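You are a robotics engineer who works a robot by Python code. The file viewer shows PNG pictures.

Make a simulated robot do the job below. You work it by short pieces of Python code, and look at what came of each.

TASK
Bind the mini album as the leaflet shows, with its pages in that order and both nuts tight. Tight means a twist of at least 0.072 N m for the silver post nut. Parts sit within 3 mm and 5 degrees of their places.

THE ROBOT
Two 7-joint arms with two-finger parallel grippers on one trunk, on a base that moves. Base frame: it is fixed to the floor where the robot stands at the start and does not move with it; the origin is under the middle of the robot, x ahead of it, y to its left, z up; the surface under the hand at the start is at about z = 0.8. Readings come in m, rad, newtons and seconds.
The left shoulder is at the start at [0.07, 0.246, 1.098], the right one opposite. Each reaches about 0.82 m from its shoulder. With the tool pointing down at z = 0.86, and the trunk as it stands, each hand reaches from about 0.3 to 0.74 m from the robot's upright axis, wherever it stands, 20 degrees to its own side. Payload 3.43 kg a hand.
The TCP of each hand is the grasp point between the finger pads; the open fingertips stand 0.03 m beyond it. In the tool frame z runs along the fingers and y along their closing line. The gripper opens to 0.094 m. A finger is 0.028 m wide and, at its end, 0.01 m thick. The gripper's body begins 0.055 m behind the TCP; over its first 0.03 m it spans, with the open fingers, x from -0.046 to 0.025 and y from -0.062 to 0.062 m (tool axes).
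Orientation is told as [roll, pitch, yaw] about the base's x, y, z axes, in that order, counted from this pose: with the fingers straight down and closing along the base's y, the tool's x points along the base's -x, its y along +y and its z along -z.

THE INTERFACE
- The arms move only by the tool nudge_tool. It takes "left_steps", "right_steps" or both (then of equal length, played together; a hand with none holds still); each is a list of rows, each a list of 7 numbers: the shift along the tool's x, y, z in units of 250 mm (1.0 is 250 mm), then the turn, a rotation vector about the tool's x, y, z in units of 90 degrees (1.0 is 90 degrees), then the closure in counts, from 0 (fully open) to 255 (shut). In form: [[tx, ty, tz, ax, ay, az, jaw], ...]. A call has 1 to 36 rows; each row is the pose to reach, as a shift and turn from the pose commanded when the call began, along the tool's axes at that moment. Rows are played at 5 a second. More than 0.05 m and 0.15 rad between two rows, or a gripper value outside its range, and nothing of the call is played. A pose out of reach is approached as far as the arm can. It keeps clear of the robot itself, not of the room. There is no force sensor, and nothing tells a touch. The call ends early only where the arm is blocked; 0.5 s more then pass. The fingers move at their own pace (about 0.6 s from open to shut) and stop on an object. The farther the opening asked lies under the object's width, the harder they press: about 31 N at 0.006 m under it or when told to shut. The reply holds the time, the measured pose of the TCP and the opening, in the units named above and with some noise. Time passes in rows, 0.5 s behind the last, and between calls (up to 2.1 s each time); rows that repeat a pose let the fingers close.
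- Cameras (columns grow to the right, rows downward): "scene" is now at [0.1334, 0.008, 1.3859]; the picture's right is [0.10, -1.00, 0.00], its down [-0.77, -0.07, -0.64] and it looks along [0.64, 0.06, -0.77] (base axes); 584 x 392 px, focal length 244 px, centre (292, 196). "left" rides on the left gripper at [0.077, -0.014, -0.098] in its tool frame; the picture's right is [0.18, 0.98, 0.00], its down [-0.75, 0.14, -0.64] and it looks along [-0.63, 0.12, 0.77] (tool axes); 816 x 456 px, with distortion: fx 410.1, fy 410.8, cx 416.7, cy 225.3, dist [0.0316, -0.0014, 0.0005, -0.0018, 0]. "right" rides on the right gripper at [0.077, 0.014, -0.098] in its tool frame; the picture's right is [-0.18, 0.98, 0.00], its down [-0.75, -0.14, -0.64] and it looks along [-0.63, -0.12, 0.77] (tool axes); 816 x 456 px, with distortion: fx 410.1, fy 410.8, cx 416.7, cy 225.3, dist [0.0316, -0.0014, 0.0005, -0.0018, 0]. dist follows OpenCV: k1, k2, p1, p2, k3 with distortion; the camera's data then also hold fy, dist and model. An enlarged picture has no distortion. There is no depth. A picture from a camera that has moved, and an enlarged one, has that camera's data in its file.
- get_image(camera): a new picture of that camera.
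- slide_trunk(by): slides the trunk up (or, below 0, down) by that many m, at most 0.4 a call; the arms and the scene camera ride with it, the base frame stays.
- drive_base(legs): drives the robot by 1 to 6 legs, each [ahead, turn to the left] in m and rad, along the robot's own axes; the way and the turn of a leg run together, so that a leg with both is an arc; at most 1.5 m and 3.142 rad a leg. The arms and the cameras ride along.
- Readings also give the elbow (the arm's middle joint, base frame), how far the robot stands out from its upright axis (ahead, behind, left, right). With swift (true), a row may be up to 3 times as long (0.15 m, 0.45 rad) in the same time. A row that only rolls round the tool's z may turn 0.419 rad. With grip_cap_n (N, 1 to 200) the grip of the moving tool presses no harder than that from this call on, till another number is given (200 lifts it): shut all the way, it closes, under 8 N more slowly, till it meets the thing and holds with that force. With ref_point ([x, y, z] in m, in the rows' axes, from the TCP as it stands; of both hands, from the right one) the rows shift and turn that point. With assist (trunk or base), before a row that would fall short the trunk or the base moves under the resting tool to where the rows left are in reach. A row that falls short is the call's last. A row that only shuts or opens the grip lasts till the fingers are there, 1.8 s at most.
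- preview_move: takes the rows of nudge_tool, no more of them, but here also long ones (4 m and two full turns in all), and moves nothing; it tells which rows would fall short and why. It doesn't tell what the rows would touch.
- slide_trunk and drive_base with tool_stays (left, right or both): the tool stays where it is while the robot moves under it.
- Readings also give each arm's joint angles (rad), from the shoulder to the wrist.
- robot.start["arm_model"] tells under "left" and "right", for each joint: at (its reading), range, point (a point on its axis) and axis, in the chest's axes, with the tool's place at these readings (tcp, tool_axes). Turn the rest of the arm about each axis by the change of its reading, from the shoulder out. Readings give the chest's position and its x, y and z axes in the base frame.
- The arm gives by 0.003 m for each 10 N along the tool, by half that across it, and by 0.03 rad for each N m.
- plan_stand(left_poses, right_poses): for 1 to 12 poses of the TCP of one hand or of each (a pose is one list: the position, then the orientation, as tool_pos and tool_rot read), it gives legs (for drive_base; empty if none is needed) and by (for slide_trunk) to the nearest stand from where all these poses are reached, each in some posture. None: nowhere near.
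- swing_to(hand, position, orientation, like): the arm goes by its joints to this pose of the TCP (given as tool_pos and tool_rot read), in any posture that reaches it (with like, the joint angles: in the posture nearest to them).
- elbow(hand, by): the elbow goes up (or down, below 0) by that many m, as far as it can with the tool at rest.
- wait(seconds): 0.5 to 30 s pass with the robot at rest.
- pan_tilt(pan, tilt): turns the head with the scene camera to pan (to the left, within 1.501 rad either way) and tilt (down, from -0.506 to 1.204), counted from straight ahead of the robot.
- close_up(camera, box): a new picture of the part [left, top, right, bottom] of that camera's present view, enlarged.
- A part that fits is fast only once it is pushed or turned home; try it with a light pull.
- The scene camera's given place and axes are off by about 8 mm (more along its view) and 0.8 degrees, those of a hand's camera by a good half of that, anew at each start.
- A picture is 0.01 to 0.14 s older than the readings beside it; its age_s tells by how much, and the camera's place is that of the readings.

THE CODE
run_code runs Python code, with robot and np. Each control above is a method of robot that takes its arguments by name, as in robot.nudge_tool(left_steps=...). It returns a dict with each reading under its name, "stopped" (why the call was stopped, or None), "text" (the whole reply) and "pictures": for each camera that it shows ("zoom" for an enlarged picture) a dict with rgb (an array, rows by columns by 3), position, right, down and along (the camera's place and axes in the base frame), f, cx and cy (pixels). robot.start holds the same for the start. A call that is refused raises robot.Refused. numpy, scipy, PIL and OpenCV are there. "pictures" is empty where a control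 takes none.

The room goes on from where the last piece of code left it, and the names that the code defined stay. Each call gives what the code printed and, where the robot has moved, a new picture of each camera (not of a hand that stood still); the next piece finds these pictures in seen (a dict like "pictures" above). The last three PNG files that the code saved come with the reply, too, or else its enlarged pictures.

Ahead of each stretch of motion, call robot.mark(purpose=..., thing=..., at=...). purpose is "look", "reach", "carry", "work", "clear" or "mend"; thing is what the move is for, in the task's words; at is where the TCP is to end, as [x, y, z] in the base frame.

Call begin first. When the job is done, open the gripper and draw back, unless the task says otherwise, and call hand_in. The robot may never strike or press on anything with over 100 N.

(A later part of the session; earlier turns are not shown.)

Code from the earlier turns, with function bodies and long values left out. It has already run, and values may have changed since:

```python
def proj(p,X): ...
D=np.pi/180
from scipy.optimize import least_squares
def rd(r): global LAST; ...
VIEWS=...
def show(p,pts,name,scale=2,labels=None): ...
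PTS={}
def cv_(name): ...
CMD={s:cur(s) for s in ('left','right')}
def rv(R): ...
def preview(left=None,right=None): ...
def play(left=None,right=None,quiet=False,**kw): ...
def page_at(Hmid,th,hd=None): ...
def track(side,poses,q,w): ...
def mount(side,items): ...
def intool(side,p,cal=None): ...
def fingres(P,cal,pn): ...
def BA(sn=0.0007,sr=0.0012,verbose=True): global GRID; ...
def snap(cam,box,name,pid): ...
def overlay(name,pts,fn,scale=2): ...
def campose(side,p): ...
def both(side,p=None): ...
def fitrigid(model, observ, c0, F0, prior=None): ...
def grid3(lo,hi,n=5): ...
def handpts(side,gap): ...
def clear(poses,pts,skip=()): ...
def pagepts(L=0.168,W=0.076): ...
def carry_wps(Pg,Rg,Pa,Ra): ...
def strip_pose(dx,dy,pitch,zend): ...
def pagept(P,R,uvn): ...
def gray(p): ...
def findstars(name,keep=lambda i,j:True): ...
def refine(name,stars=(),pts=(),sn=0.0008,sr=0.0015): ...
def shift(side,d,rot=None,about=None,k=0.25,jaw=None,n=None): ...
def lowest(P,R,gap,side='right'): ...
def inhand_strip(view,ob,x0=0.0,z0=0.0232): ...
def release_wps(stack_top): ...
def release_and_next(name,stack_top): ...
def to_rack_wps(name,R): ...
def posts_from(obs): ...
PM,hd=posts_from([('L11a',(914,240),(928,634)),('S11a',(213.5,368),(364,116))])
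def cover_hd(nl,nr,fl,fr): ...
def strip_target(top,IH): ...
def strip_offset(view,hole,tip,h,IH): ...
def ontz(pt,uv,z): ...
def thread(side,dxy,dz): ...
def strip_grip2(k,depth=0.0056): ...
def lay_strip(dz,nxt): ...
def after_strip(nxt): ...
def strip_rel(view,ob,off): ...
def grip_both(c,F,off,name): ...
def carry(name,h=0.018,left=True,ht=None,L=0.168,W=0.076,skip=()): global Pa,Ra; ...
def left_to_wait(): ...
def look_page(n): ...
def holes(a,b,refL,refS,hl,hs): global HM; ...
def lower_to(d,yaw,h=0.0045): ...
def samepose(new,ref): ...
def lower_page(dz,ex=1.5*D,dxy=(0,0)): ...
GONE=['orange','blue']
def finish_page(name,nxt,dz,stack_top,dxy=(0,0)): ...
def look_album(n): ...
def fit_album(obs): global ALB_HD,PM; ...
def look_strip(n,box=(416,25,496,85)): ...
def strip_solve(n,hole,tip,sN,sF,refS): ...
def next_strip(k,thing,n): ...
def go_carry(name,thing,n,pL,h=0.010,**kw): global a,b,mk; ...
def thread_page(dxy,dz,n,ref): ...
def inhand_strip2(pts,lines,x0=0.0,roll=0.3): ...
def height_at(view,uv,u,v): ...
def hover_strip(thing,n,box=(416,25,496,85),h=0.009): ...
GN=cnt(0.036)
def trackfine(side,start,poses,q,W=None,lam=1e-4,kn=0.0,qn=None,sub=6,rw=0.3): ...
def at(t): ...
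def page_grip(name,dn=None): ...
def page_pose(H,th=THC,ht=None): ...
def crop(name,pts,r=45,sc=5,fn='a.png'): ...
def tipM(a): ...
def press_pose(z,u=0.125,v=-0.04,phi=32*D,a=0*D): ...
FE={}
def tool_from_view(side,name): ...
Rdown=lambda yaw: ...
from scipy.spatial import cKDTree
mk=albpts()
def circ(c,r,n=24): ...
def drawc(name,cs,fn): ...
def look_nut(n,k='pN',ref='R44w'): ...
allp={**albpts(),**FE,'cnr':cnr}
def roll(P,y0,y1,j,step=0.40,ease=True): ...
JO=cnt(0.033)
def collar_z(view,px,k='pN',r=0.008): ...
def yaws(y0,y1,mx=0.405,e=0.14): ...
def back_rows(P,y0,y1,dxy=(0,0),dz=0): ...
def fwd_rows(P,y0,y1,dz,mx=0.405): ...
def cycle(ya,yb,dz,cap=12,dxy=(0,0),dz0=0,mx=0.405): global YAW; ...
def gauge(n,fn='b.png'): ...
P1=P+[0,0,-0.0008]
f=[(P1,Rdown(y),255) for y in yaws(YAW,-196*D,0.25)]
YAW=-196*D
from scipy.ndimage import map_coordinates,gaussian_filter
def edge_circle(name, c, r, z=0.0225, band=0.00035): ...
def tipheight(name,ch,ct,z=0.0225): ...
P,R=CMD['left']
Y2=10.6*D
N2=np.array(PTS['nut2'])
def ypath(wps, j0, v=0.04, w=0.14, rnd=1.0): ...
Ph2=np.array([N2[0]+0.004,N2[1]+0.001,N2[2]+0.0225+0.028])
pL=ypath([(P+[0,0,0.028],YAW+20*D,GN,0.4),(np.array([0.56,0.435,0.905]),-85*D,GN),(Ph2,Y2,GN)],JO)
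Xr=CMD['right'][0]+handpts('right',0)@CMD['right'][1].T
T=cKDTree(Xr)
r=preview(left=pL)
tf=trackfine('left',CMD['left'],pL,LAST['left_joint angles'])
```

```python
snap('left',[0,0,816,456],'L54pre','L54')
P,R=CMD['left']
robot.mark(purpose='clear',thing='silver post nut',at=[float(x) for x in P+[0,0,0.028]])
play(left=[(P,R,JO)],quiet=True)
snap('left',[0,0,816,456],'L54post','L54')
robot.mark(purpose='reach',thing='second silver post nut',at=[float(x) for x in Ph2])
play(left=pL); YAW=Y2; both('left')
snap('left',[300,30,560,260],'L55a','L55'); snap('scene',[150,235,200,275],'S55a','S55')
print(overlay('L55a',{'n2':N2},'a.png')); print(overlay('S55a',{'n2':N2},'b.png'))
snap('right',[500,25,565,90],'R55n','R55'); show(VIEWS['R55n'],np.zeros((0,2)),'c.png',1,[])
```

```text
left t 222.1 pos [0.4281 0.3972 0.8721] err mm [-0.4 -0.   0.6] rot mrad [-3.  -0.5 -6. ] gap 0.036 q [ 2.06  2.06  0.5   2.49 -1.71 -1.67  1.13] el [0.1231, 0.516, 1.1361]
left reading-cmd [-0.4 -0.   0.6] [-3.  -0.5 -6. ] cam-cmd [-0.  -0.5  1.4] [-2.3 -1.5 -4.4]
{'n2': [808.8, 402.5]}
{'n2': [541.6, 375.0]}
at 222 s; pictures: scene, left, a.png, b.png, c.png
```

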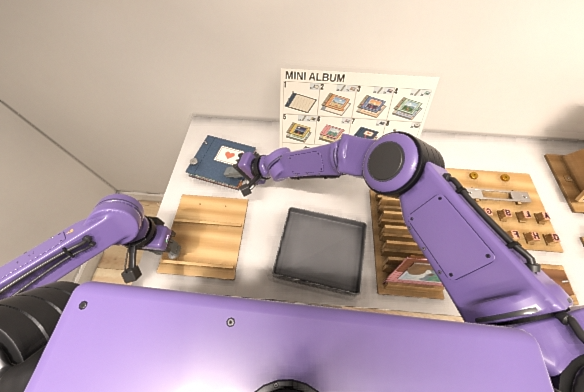

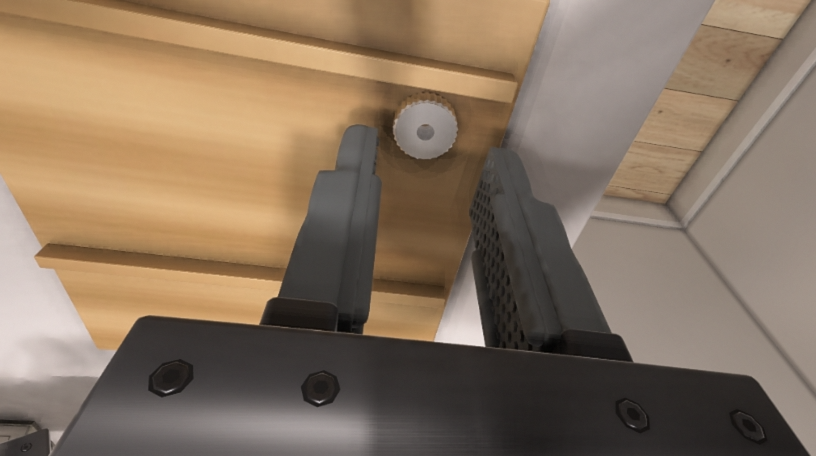

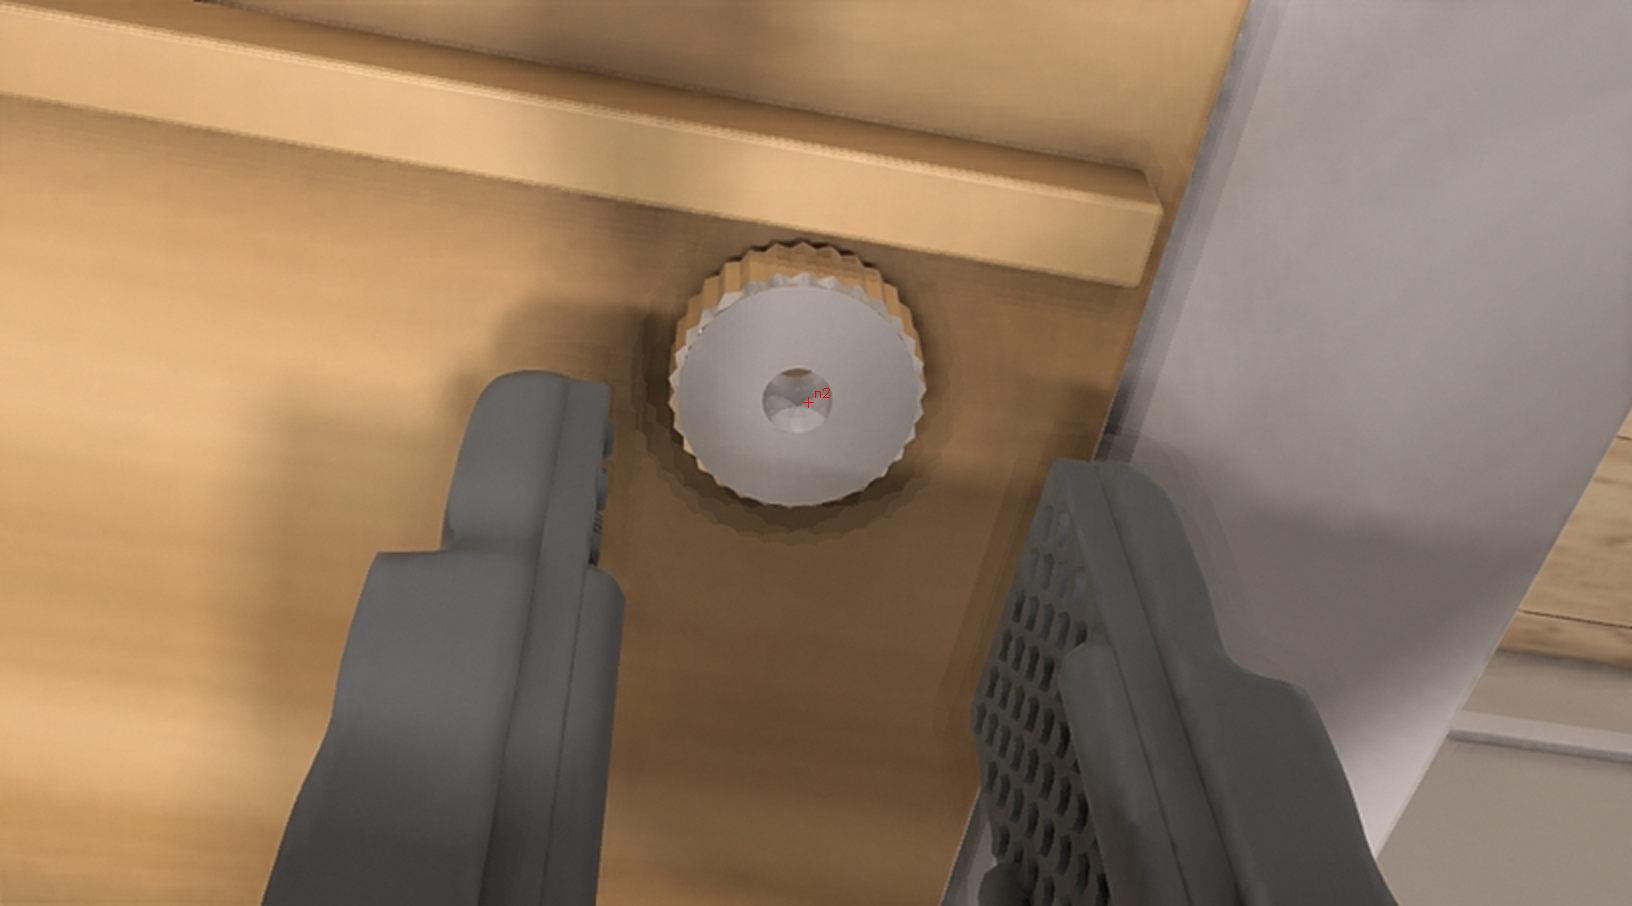

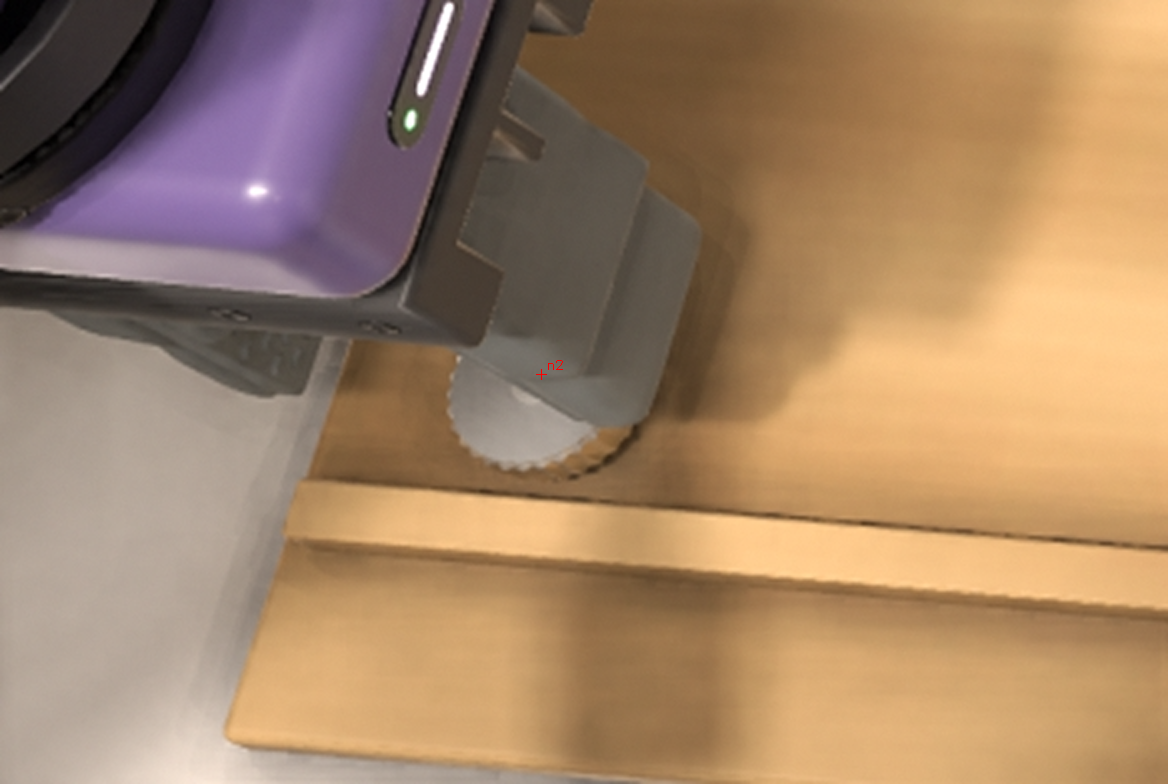

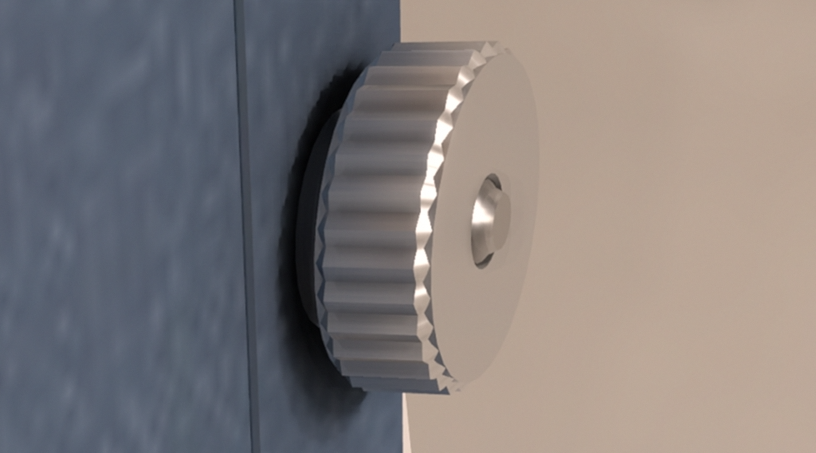

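```python
pt=intool('left',VIEWS['L55a'])
for z in (0.049,0.0515,0.054):
    C,r_=edge_circle('L55a',(797.5,400),0.0034,z); 
    print(z,np.round(C*1e3,2),round(r_*1e3,3),'top dia',np.round(np.linalg.norm(ontz(pt,(803,286),z)-ontz(pt,(792,506),z))*1e3,2),'rail',[np.round(ontz(pt,uv,z+0.001)*1e3,1) for uv in [(400,160),(700,212),(1135,288)]])
# wrist spring-back on release of nut 1
import cv2
g0=cv2.cvtColor(VIEWS['L54pre']['rgb'],cv2.COLOR_RGB2GRAY); g1=cv2.cvtColor(VIEWS['L54post']['rgb'],cv2.COLOR_RGB2GRAY)
m=np.zeros_like(g0); m[:260,:300]=255; m[:110,590:]=255; m[230:330,620:]=255
p0=cv2.goodFeaturesToTrack(g0,200,0.01,8,mask=m); p1,st,er=cv2.calcOpticalFlowPyrLK(g0,g1,p0,None,winSize=(21,21))
for a_,b_ in zip(p0[::8,0],p1[::8,0]): print(np.round(a_),np.round(b_-a_,2))
```

```text
0.049 [ 5.54 -1.21 49.  ] 3.346 top dia 23.01 rail [array([ 21.5, -39.5,  50. ]), array([ 21.6, -13.1,  50. ]), array([21.6, 27.4, 50. ])]
0.0515 [ 4.3 -0.9 51.5] 3.405 top dia 23.41 rail [array([ 20.6, -39.8,  52.5]), array([ 20.6, -13. ,  52.5]), array([20.6, 28.3, 52.5])]
0.054 [ 3.07 -0.59 54.  ] 3.464 top dia 23.82 rail [array([ 19.6, -40.2,  55. ]), array([ 19.7, -12.9,  55. ]), array([19.7, 29.1, 55. ])]
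[599.  61.] [1.49 1.19]
[142.   1.] [-3.6   2.44]
[183.  65.] [-3.41  2.15]
[192. 205.] [-0.13  0.3 ]
[231. 258.] [0.75 0.83]
[183. 202.] [-0.2   0.09]
[ 86. 137.] [-15.64 -16.65]
at 222 s; pictures: none, as the robot has not moved
```

```python
P,R=CMD['left']; Pg=P+R@np.array([0.0038,-0.0009,0.0290])+[0,0,0.0003]
pL=ypath([(np.r_[Pg[:2],P[2]-0.012],Y2,GN,0.25),(Pg,Y2,GN,0.2)],GN,rnd=0.6)
robot.mark(purpose='reach',thing='second silver post nut',at=[float(x) for x in Pg])
play(left=pL+[(Pg,R,255)],grip_cap_n=14); both('left'); gauge(56,'a.png')
snap('right',[490,150,590,220],'R56f','R56'); print(overlay('R56f',allp,'b.png'))
```

```text
left t 224.7 pos [0.426  0.3948 0.8417] err mm [ 1.1 -0.8 -1.1] rot mrad [-3.  -0.5 -6. ] gap 0.024 q [ 2.11  2.03  0.36  2.43 -1.82 -1.57  1.11] el [0.1322, 0.5199, 1.1333]
left reading-cmd [ 1.1 -0.8 -1.1] [-3.  -0.5 -6. ] cam-cmd [ 1.6 -1.3 -0.3] [-2.6 -3.8 -5.4]
{'pN': [904.5, -1153.8], 'pF': [880.4, 504.9], 'nl': [94.6, -2197.8], 'fl': [305.5, 762.8], 'nr': [-3419.3, -102.2], 'fr': [-1510.7, 3318.7], 'labN': [121.1, 165.9], 'labF': [223.9, 1247.9], 'heart': [-332.7, 1020.3], 'cfl': [741.4, 870.7], 'cnl': [722.9, -2257.1], 'cnr': [-2677.8, 88.6]}
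at 225 s; pictures: scene, left, a.png, b.png
```

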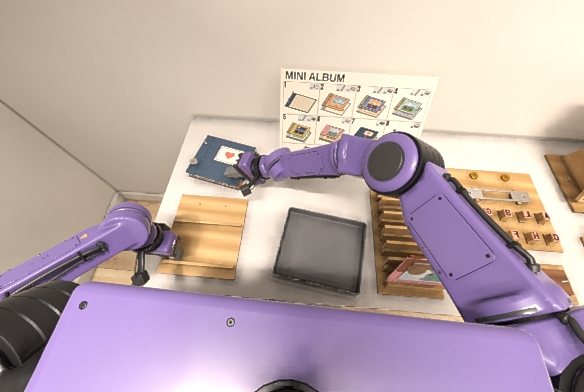

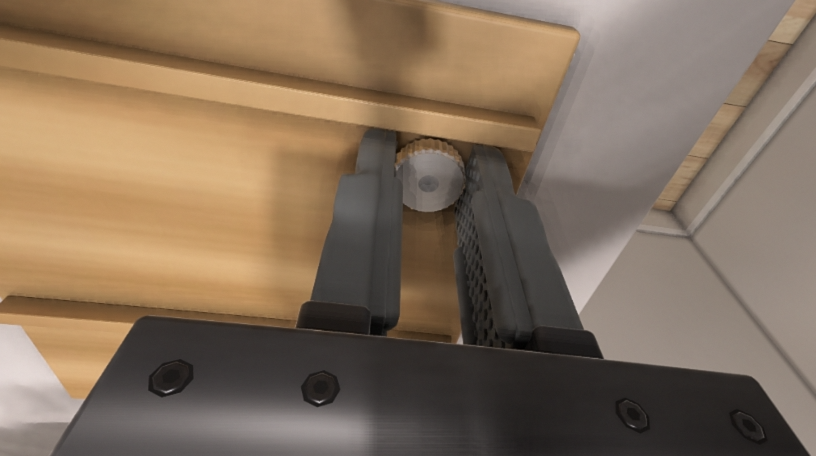

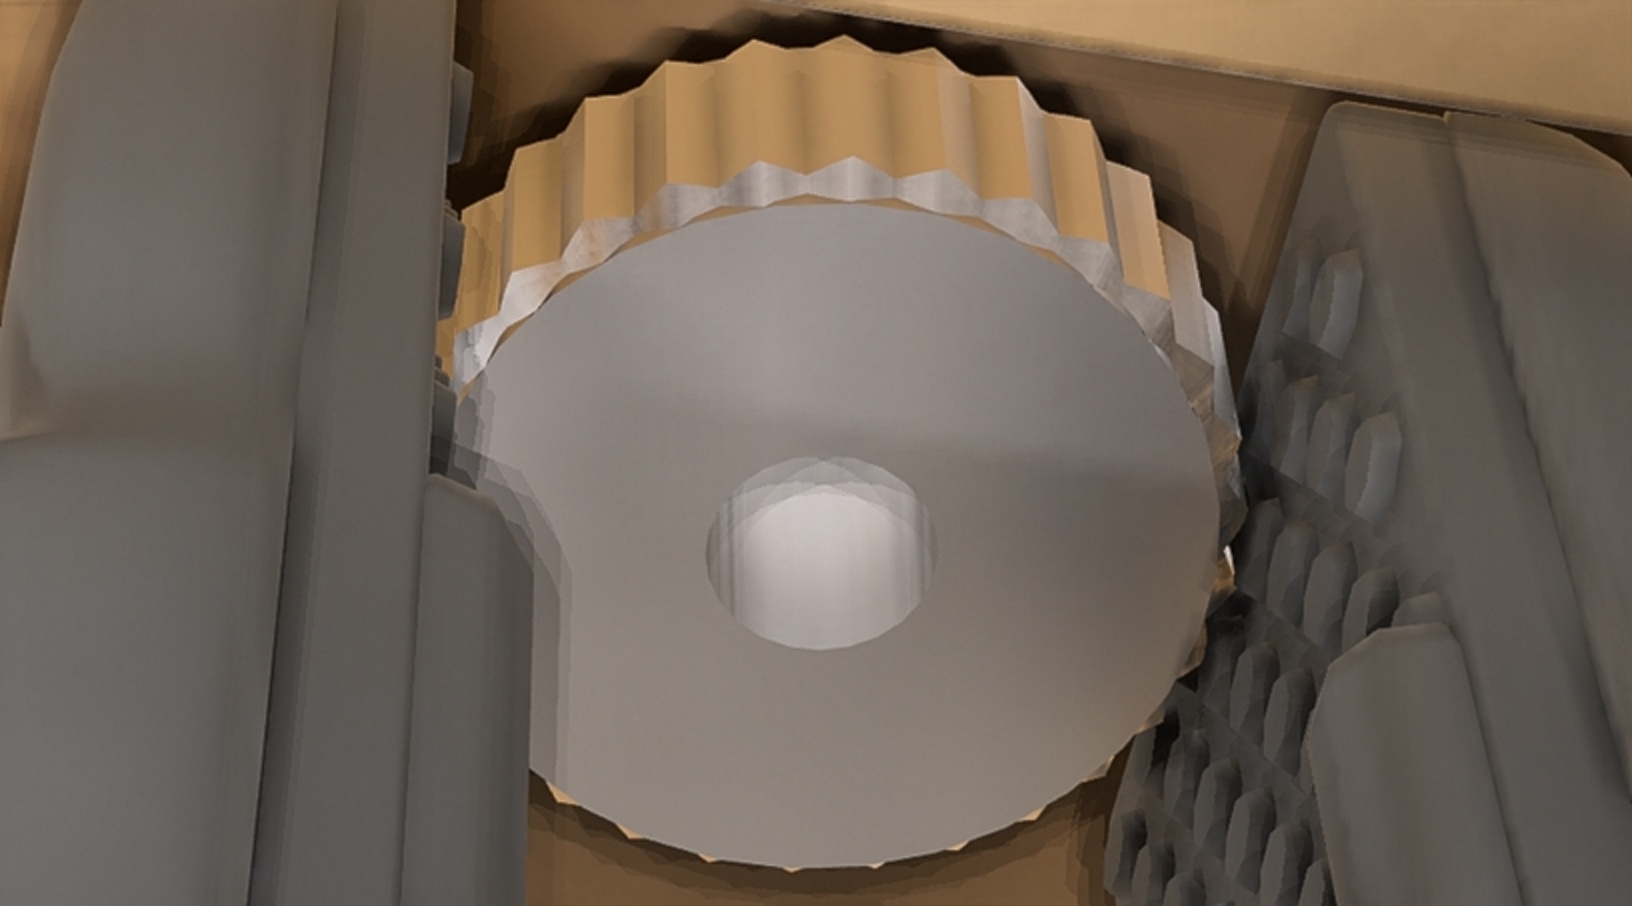

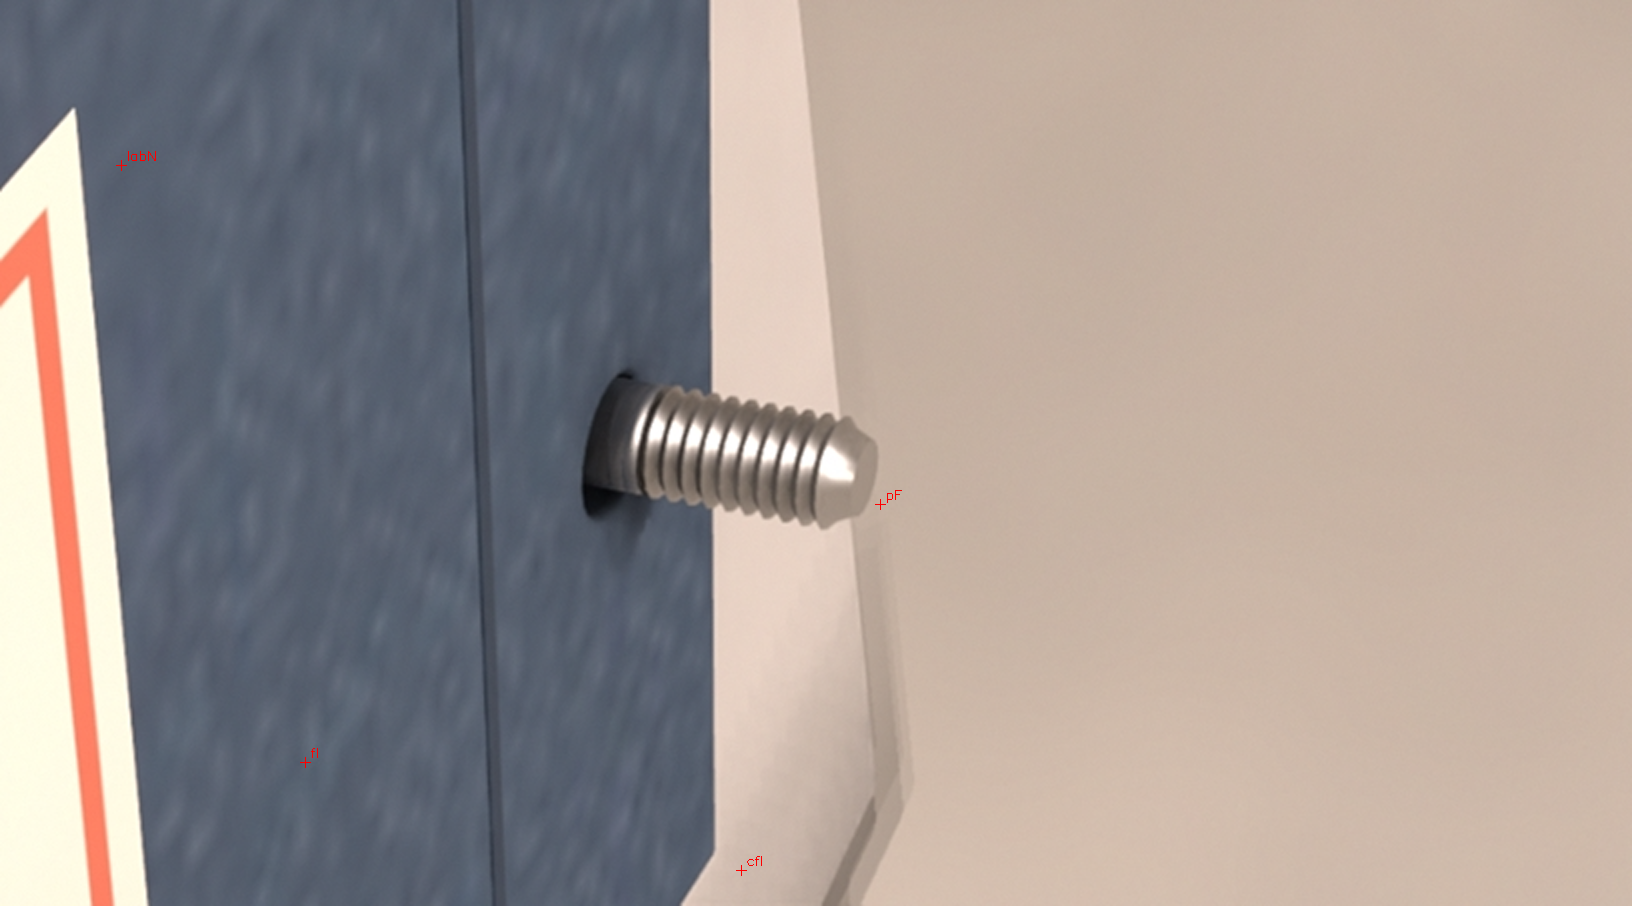

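```python
for z in (0.019,0.021,0.023):
    C,r_=edge_circle('L56n',(821,553),0.0034,z); C2,r2=edge_circle('L56n',(821,553),0.01175,z,band=0.0003); print(z,np.round(C*1e3,2),round(r_*1e3,3),np.round(C2*1e3,2),round(r2*1e3,3))
C2,r2=edge_circle('L44w',(795,497.5),0.01175,0.0238); print('ref nut1',np.round(C2*1e3,2),round(r2*1e3,3))
C2,r2=edge_circle('L43n',(799,521),0.01175,0.0238); print('ref nut1',np.round(C2*1e3,2),round(r2*1e3,3)); C2,r2=edge_circle('L43n',(799,521),0.0034,0.0238); print('ref nut1',np.round(C2*1e3,2),round(r2*1e3,3))
snap('scene',[178,132,268,195],'S56a','S56'); print(overlay('S56a',allp,'a.png'))
snap('right',[140,0,600,330],'R56w','R56'); print(overlay('R56w',allp,'b.png'))
```

```text
0.019 [ 2.5  -0.32 19.  ] 3.347 [ 2.55 -0.37 19.  ] 11.535
0.021 [ 1.19  0.01 21.  ] 3.407 [ 1.24 -0.04 21.  ] 11.744
0.023 [-0.13  0.34 23.  ] 3.467 [-0.07  0.29 23.  ] 11.944
ref nut1 [ 0.1   0.05 23.8 ] 11.705
ref nut1 [ 0.05  0.04 23.8 ] 11.708
ref nut1 [ 0.    0.04 23.8 ] 3.408
{'pN': [216.4, 362.1], 'pF': [362.1, 118.7], 'nl': [155.5, 550.9], 'fl': [419.9, 102.1], 'nr': [787.2, 724.1], 'fr': [1005.7, 248.8], 'labN': [478.3, 343.2], 'labF': [572.2, 171.7], 'heart': [639.0, 342.4], 'cfl': [393.9, 36.5], 'cnl': [118.0, 494.6], 'cnr': [770.8, 672.2]}
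{'pN': [1298.8, 162.5], 'pF': [1293.6, 516.5], 'nl': [1125.9, -60.3], 'fl': [1170.9, 571.5], 'nr': [376.0, 386.9], 'fr': [783.3, 1117.0], 'labN': [1131.6, 444.1], 'labF': [1153.5, 675.1], 'heart': [1034.7, 626.5], 'cfl': [1264.0, 594.6], 'cnl': [1260.0, -72.9], 'cnr': [534.3, 427.6]}
at 225 s; pictures: a.png, b.png
```

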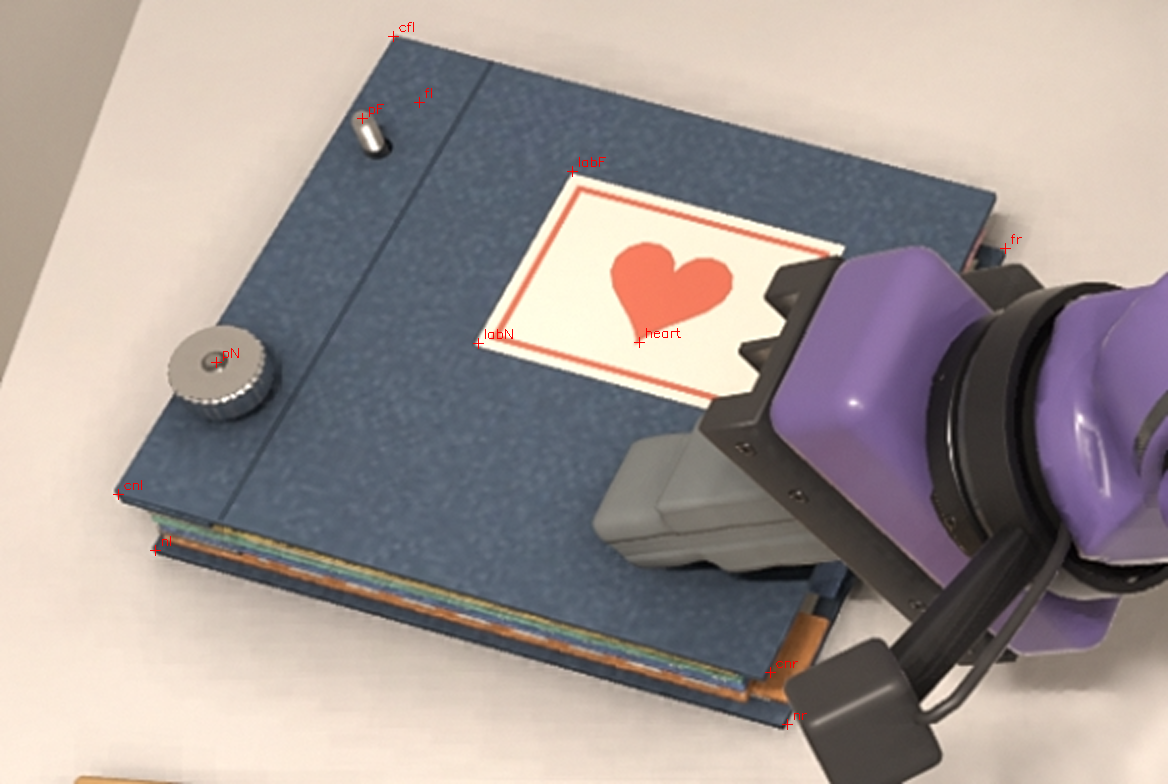

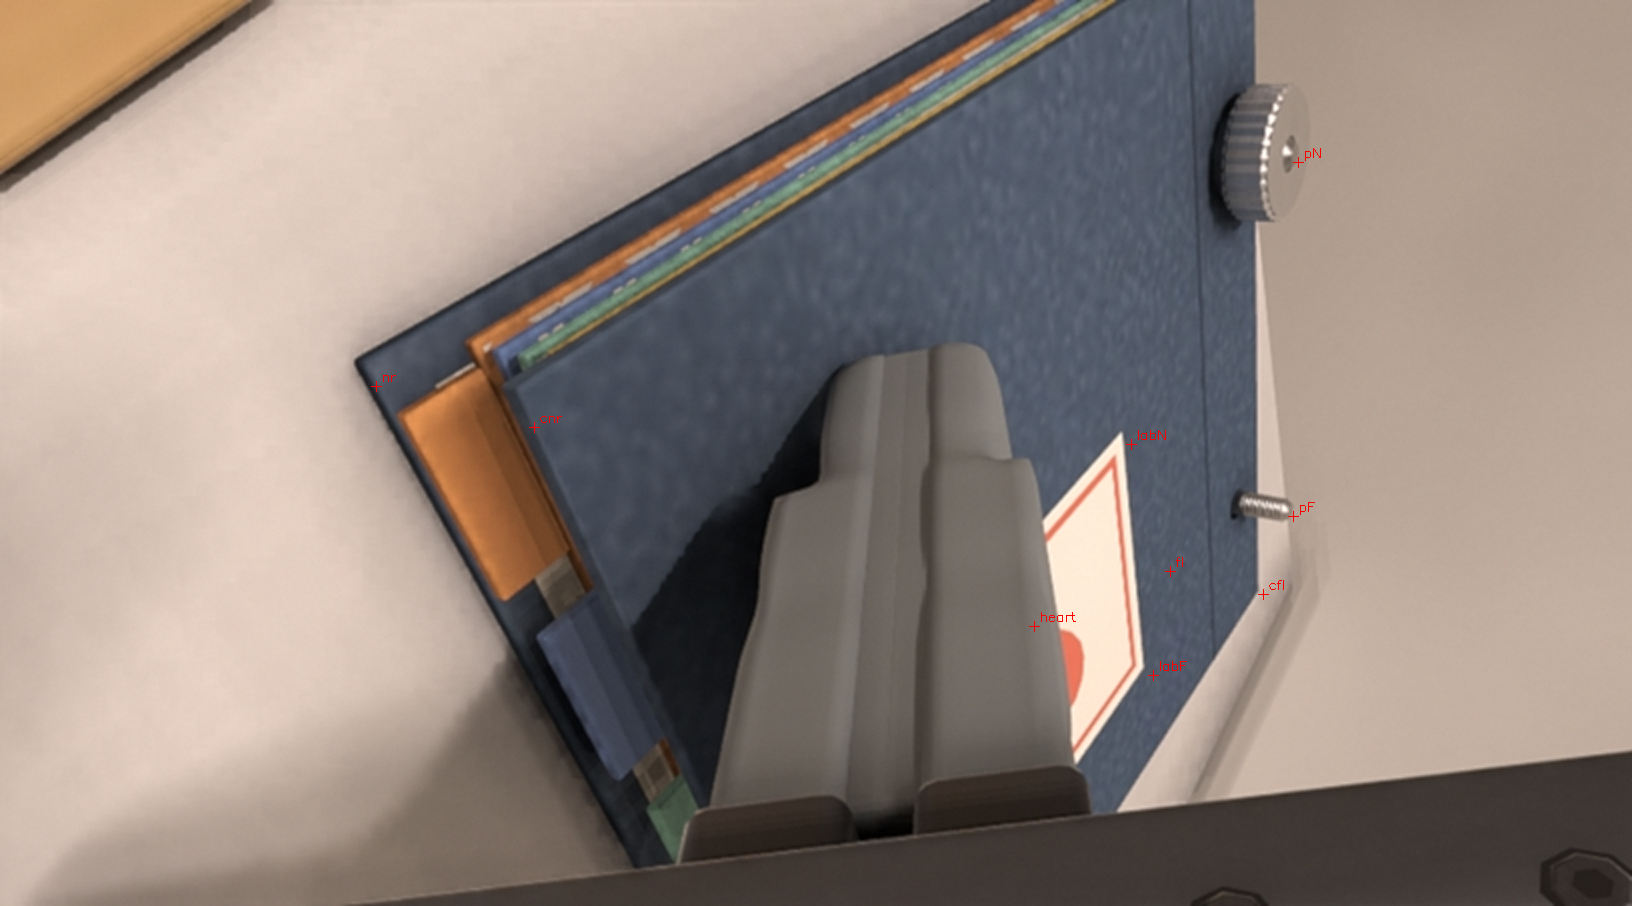

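```python
NUT=np.array([0.0012,0,0.033]); Y0=54*D; Rn=Rdown(Y0); Pn2=mk['pF']+[0.0003,0.0010,0.0045]-Rn@NUT
P,R=CMD['left']
pL=ypath([(P+[0.003,0.0005,0.026],Y2,255,0.35),(np.array([0.52,0.425,0.905]),Y2+10*D,255),(Pn2+[-0.02,0,0.032],Y0,255),(Pn2+[0,0,0.01],Y0,255,0.5),(Pn2,Y0,255,0.2)],255)
print(len(pL),clear(pL[3:],handpts('left',0.025),tuple(GONE)))
print(min(T.query(p+handpts('left',0.025)@r_.T)[0].min() for p,r_,j in pL)); print([np.round(p,3).tolist() for p,_,_ in pL])
r=preview(left=pL); assert 'every row' in r['text']
robot.mark(purpose='carry',thing='second silver post nut',at=[float(x) for x in Pn2])
play(left=pL); YAW=Y0; both('left')
snap('right',[490,150,590,220],'R57f','R57'); snap('left',[170,0,816,330],'L57w','L57'); gauge(57,'c.png')
print(overlay('R57f',allp,'a.png')); print(overlay('L57w',allp,'b.png'))
```

```text
16 {'table': (0.05, 12), 'board': (0.022, 0)}
0.07010303325818372
[[0.425, 0.396, 0.845], [0.426, 0.396, 0.856], [0.435, 0.398, 0.87], [0.466, 0.408, 0.884], [0.5, 0.419, 0.897], [0.537, 0.427, 0.905], [0.575, 0.434, 0.907], [0.614, 0.44, 0.908], [0.653, 0.446, 0.909], [0.691, 0.452, 0.911], [0.73, 0.458, 0.912], [0.767, 0.463, 0.912], [0.786, 0.465, 0.901], [0.795, 0.465, 0.889], [0.795, 0.465, 0.882], [0.795, 0.465, 0.881]]
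preview 16 rows: every row is in reach
left t 228.4 pos [0.7967 0.4636 0.8809] err mm [ 1.6 -1.  -0.3] rot mrad [ 0.1 -5.  -2.5] gap 0.024 q [ 1.66  0.54  0.77  0.92 -0.65 -1.23  1.3 ] el [0.498, 0.4457, 1.2224]
left reading-cmd [ 1.6 -1.  -0.3] [ 0.1 -5.  -2.5] cam-cmd [ 2.1 -0.2  1. ] [ 0.1 -6.6 -4. ]
{'pN': [904.7, -1157.1], 'pF': [881.7, 501.9], 'nl': [94.3, -2200.8], 'fl': [307.1, 760.1], 'nr': [-3418.7, -103.2], 'fr': [-1508.2, 3315.6], 'labN': [121.6, 163.2], 'labF': [225.2, 1245.1], 'heart': [-332.0, 1017.6], 'cfl': [743.0, 867.8], 'cnl': [722.7, -2260.6], 'cnr': [-2678.1, 87.0]}
{'pN': [1309.8, 145.9], 'pF': [666.6, 402.1], 'nl': [1453.5, 36.8], 'fl': [502.7, 426.5], 'nr': [1620.1, -3715.7], 'fr': [-485.2, -1186.1], 'labN': [909.4, -247.4], 'labF': [425.9, 13.5], 'heart': [646.6, -701.4], 'cfl': [485.6, 509.9], 'cnl': [1587.6, 82.3], 'cnr': [2379.7, -6402.8]}
at 228 s; pictures: scene, left, c.png, a.png, b.png
```

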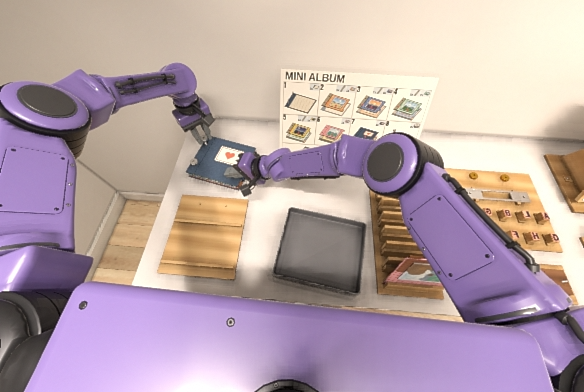

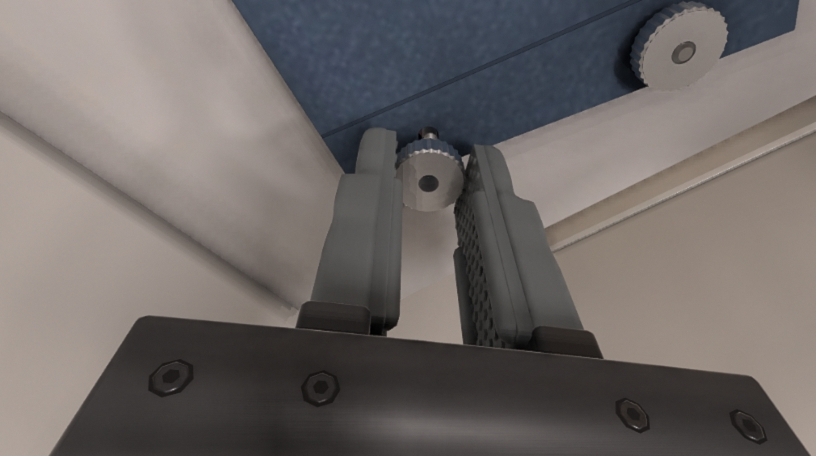

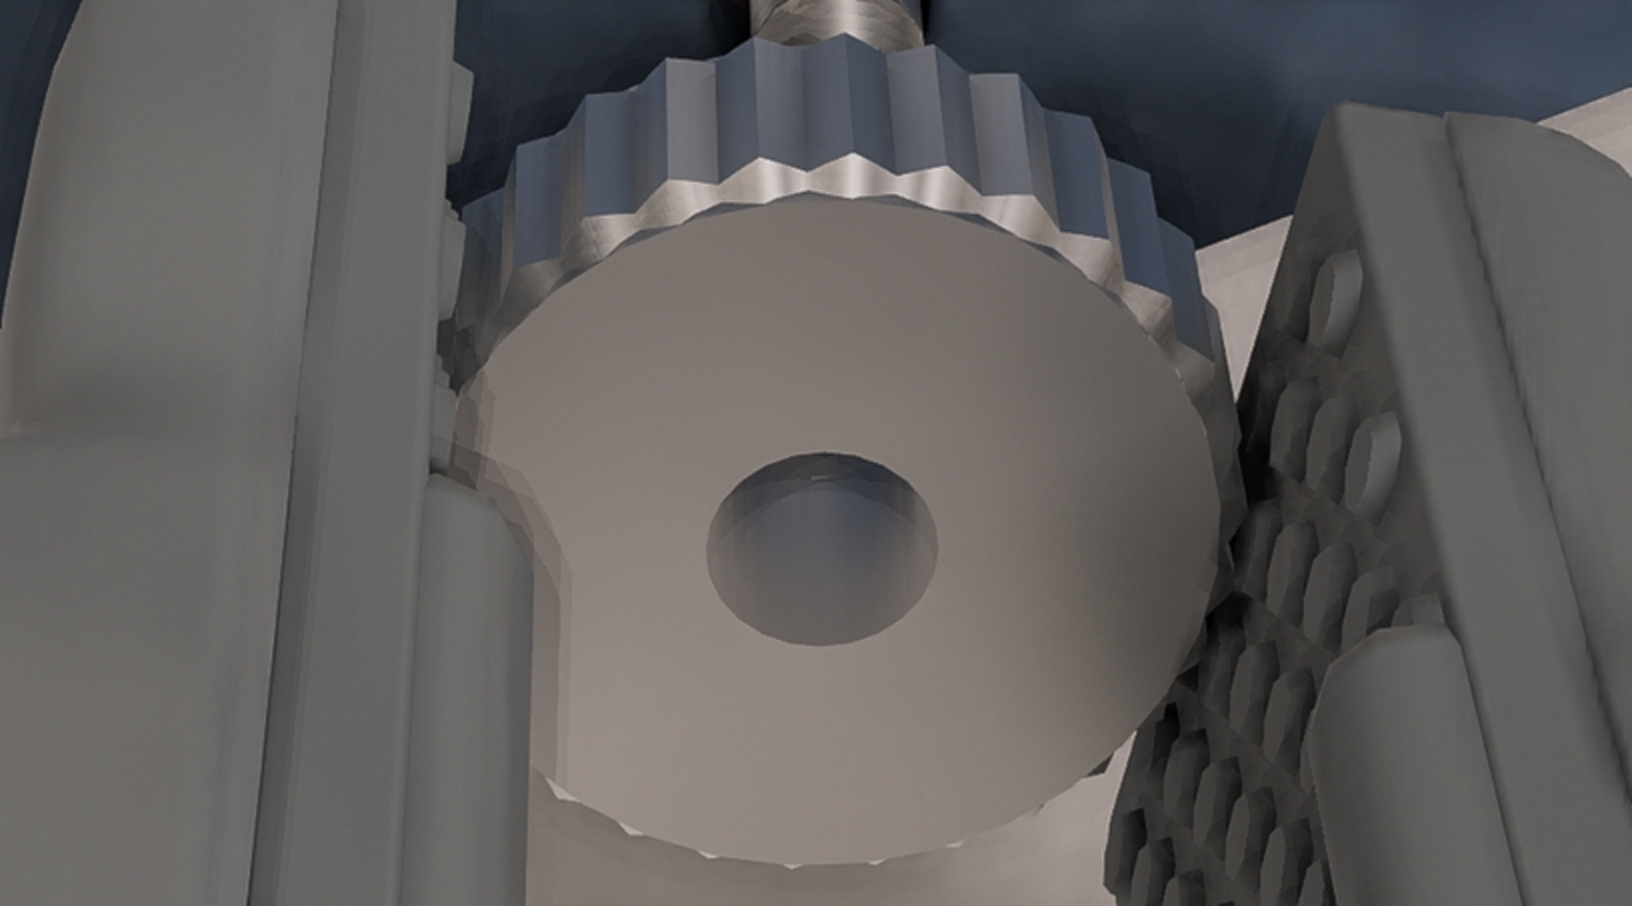

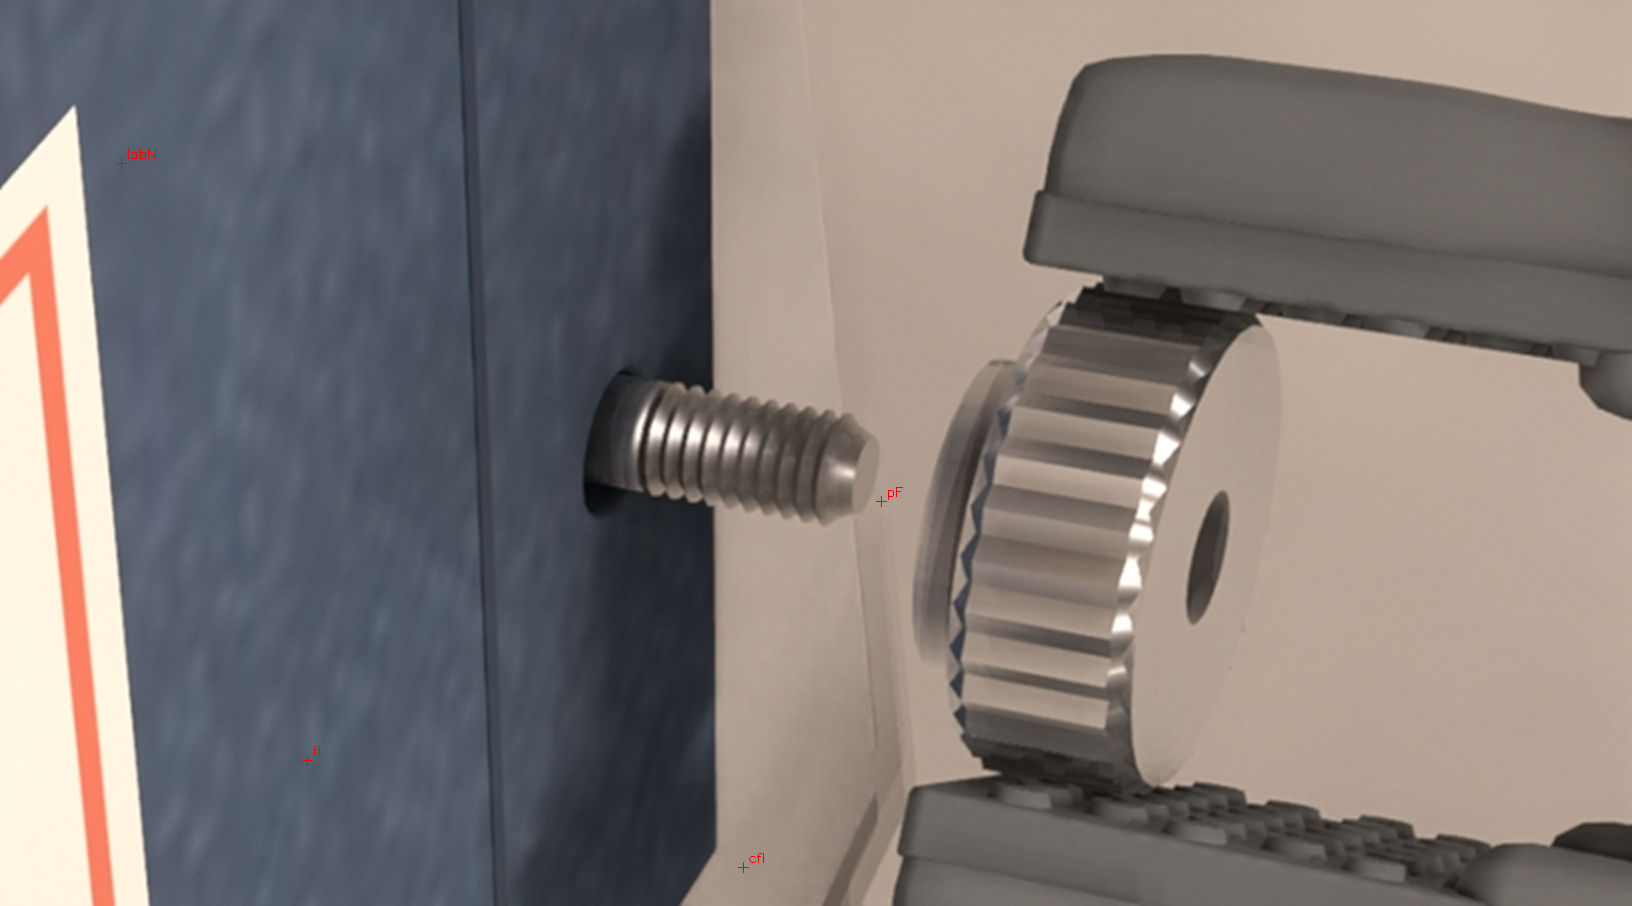

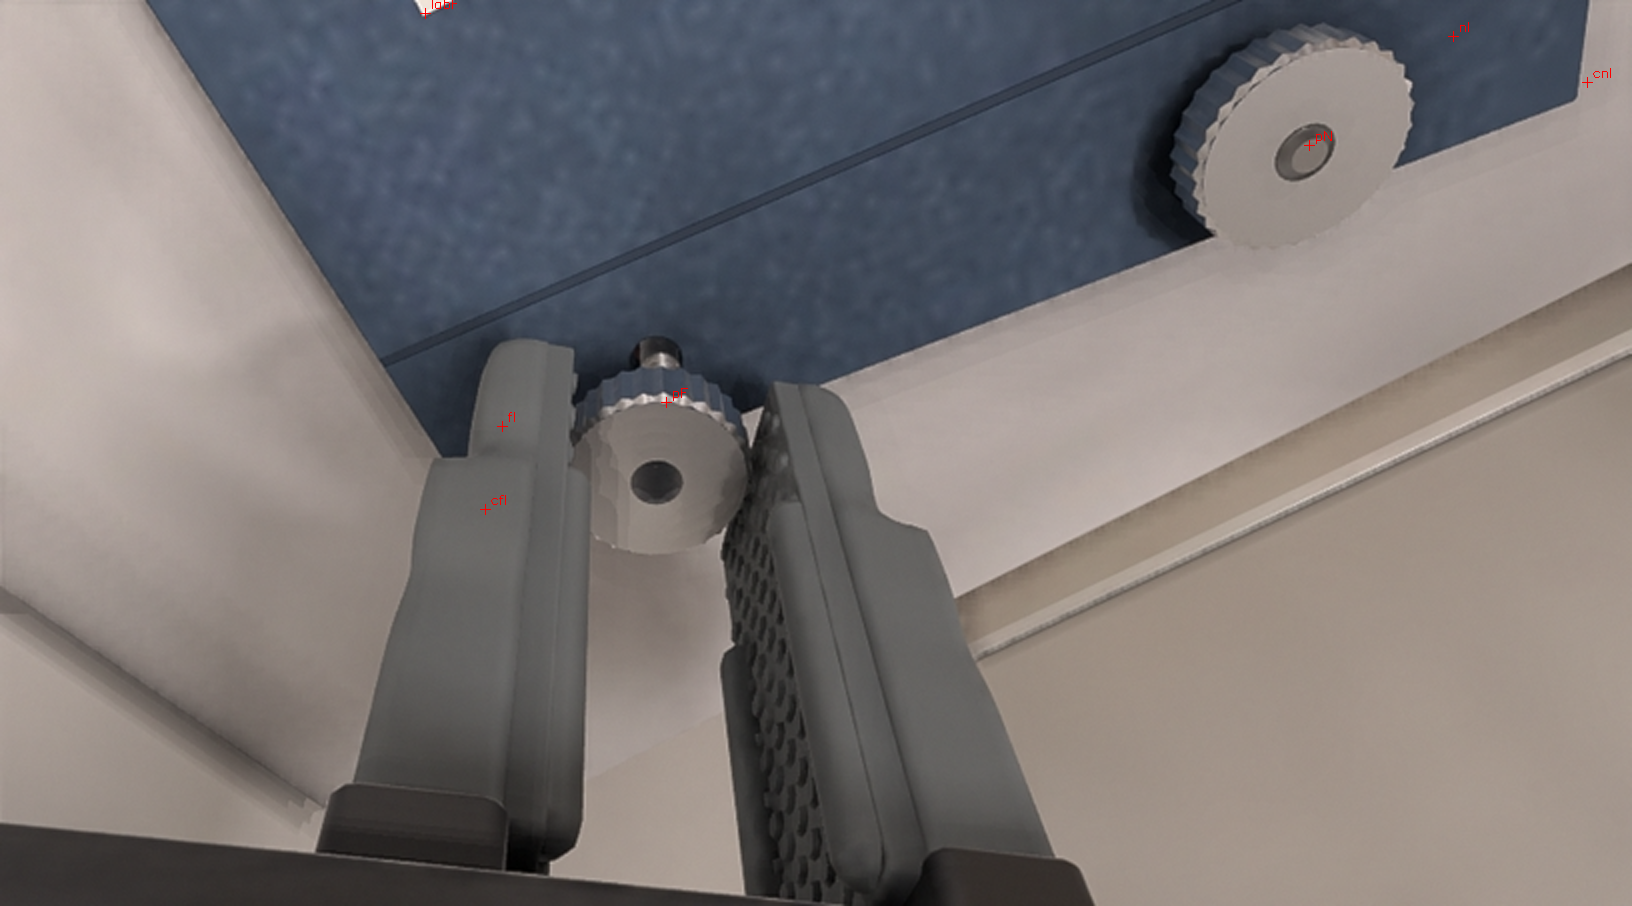

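```python
refine('R56w',[],[(mk['pN'],(1292,153.5)),(mk['pF'],(1290,510)),(FE['labN']-[0,0,0.0006],(1122,432)),(FE['labF']-[0,0,0.0006],(1143,668)),(mk['nr'],(355,360))],sn=0.003,sr=0.005)
samepose('R57f','R56w'); snap('left',[400,110,456,170],'L57p','L57'); samepose('L57p','L57w'); samepose('L57n','L57w')
refine('L57w',[],[(mk['pN'],(1305,157))],sn=0.0015,sr=0.002); samepose('L57p','L57w'); samepose('L57n','L57w')
tipR=ontz(cv_('R57f'),(866,472),PM[2]); print('tip px pred',proj(cv_('R57f'),mk['pF'])*2)
drawc('L57p',[circ(mk['pF']+[0,0,-0.011],0.003),circ(mk['pF']+[0,0,-0.0131],0.003)],'a.png')
drawc('R57f',[circ(mk['pF']+[0,0,-0.011],0.003),circ(mk['pF']+[0,0,-0.0131],0.004),circ(mk['pF'],0.002)],'b.png')
```

```text
R56w 5 noise [ 3.4 -0.2  1.5 -1.4  1.1  5.8] rms px 0.47
L57w 1 noise [-0.7 -1.  -0.2 -0.2  0.1  0.2] rms px 0.02
tip px pred [[855.6793 476.5665]]
at 228 s; pictures: a.png, b.png
```

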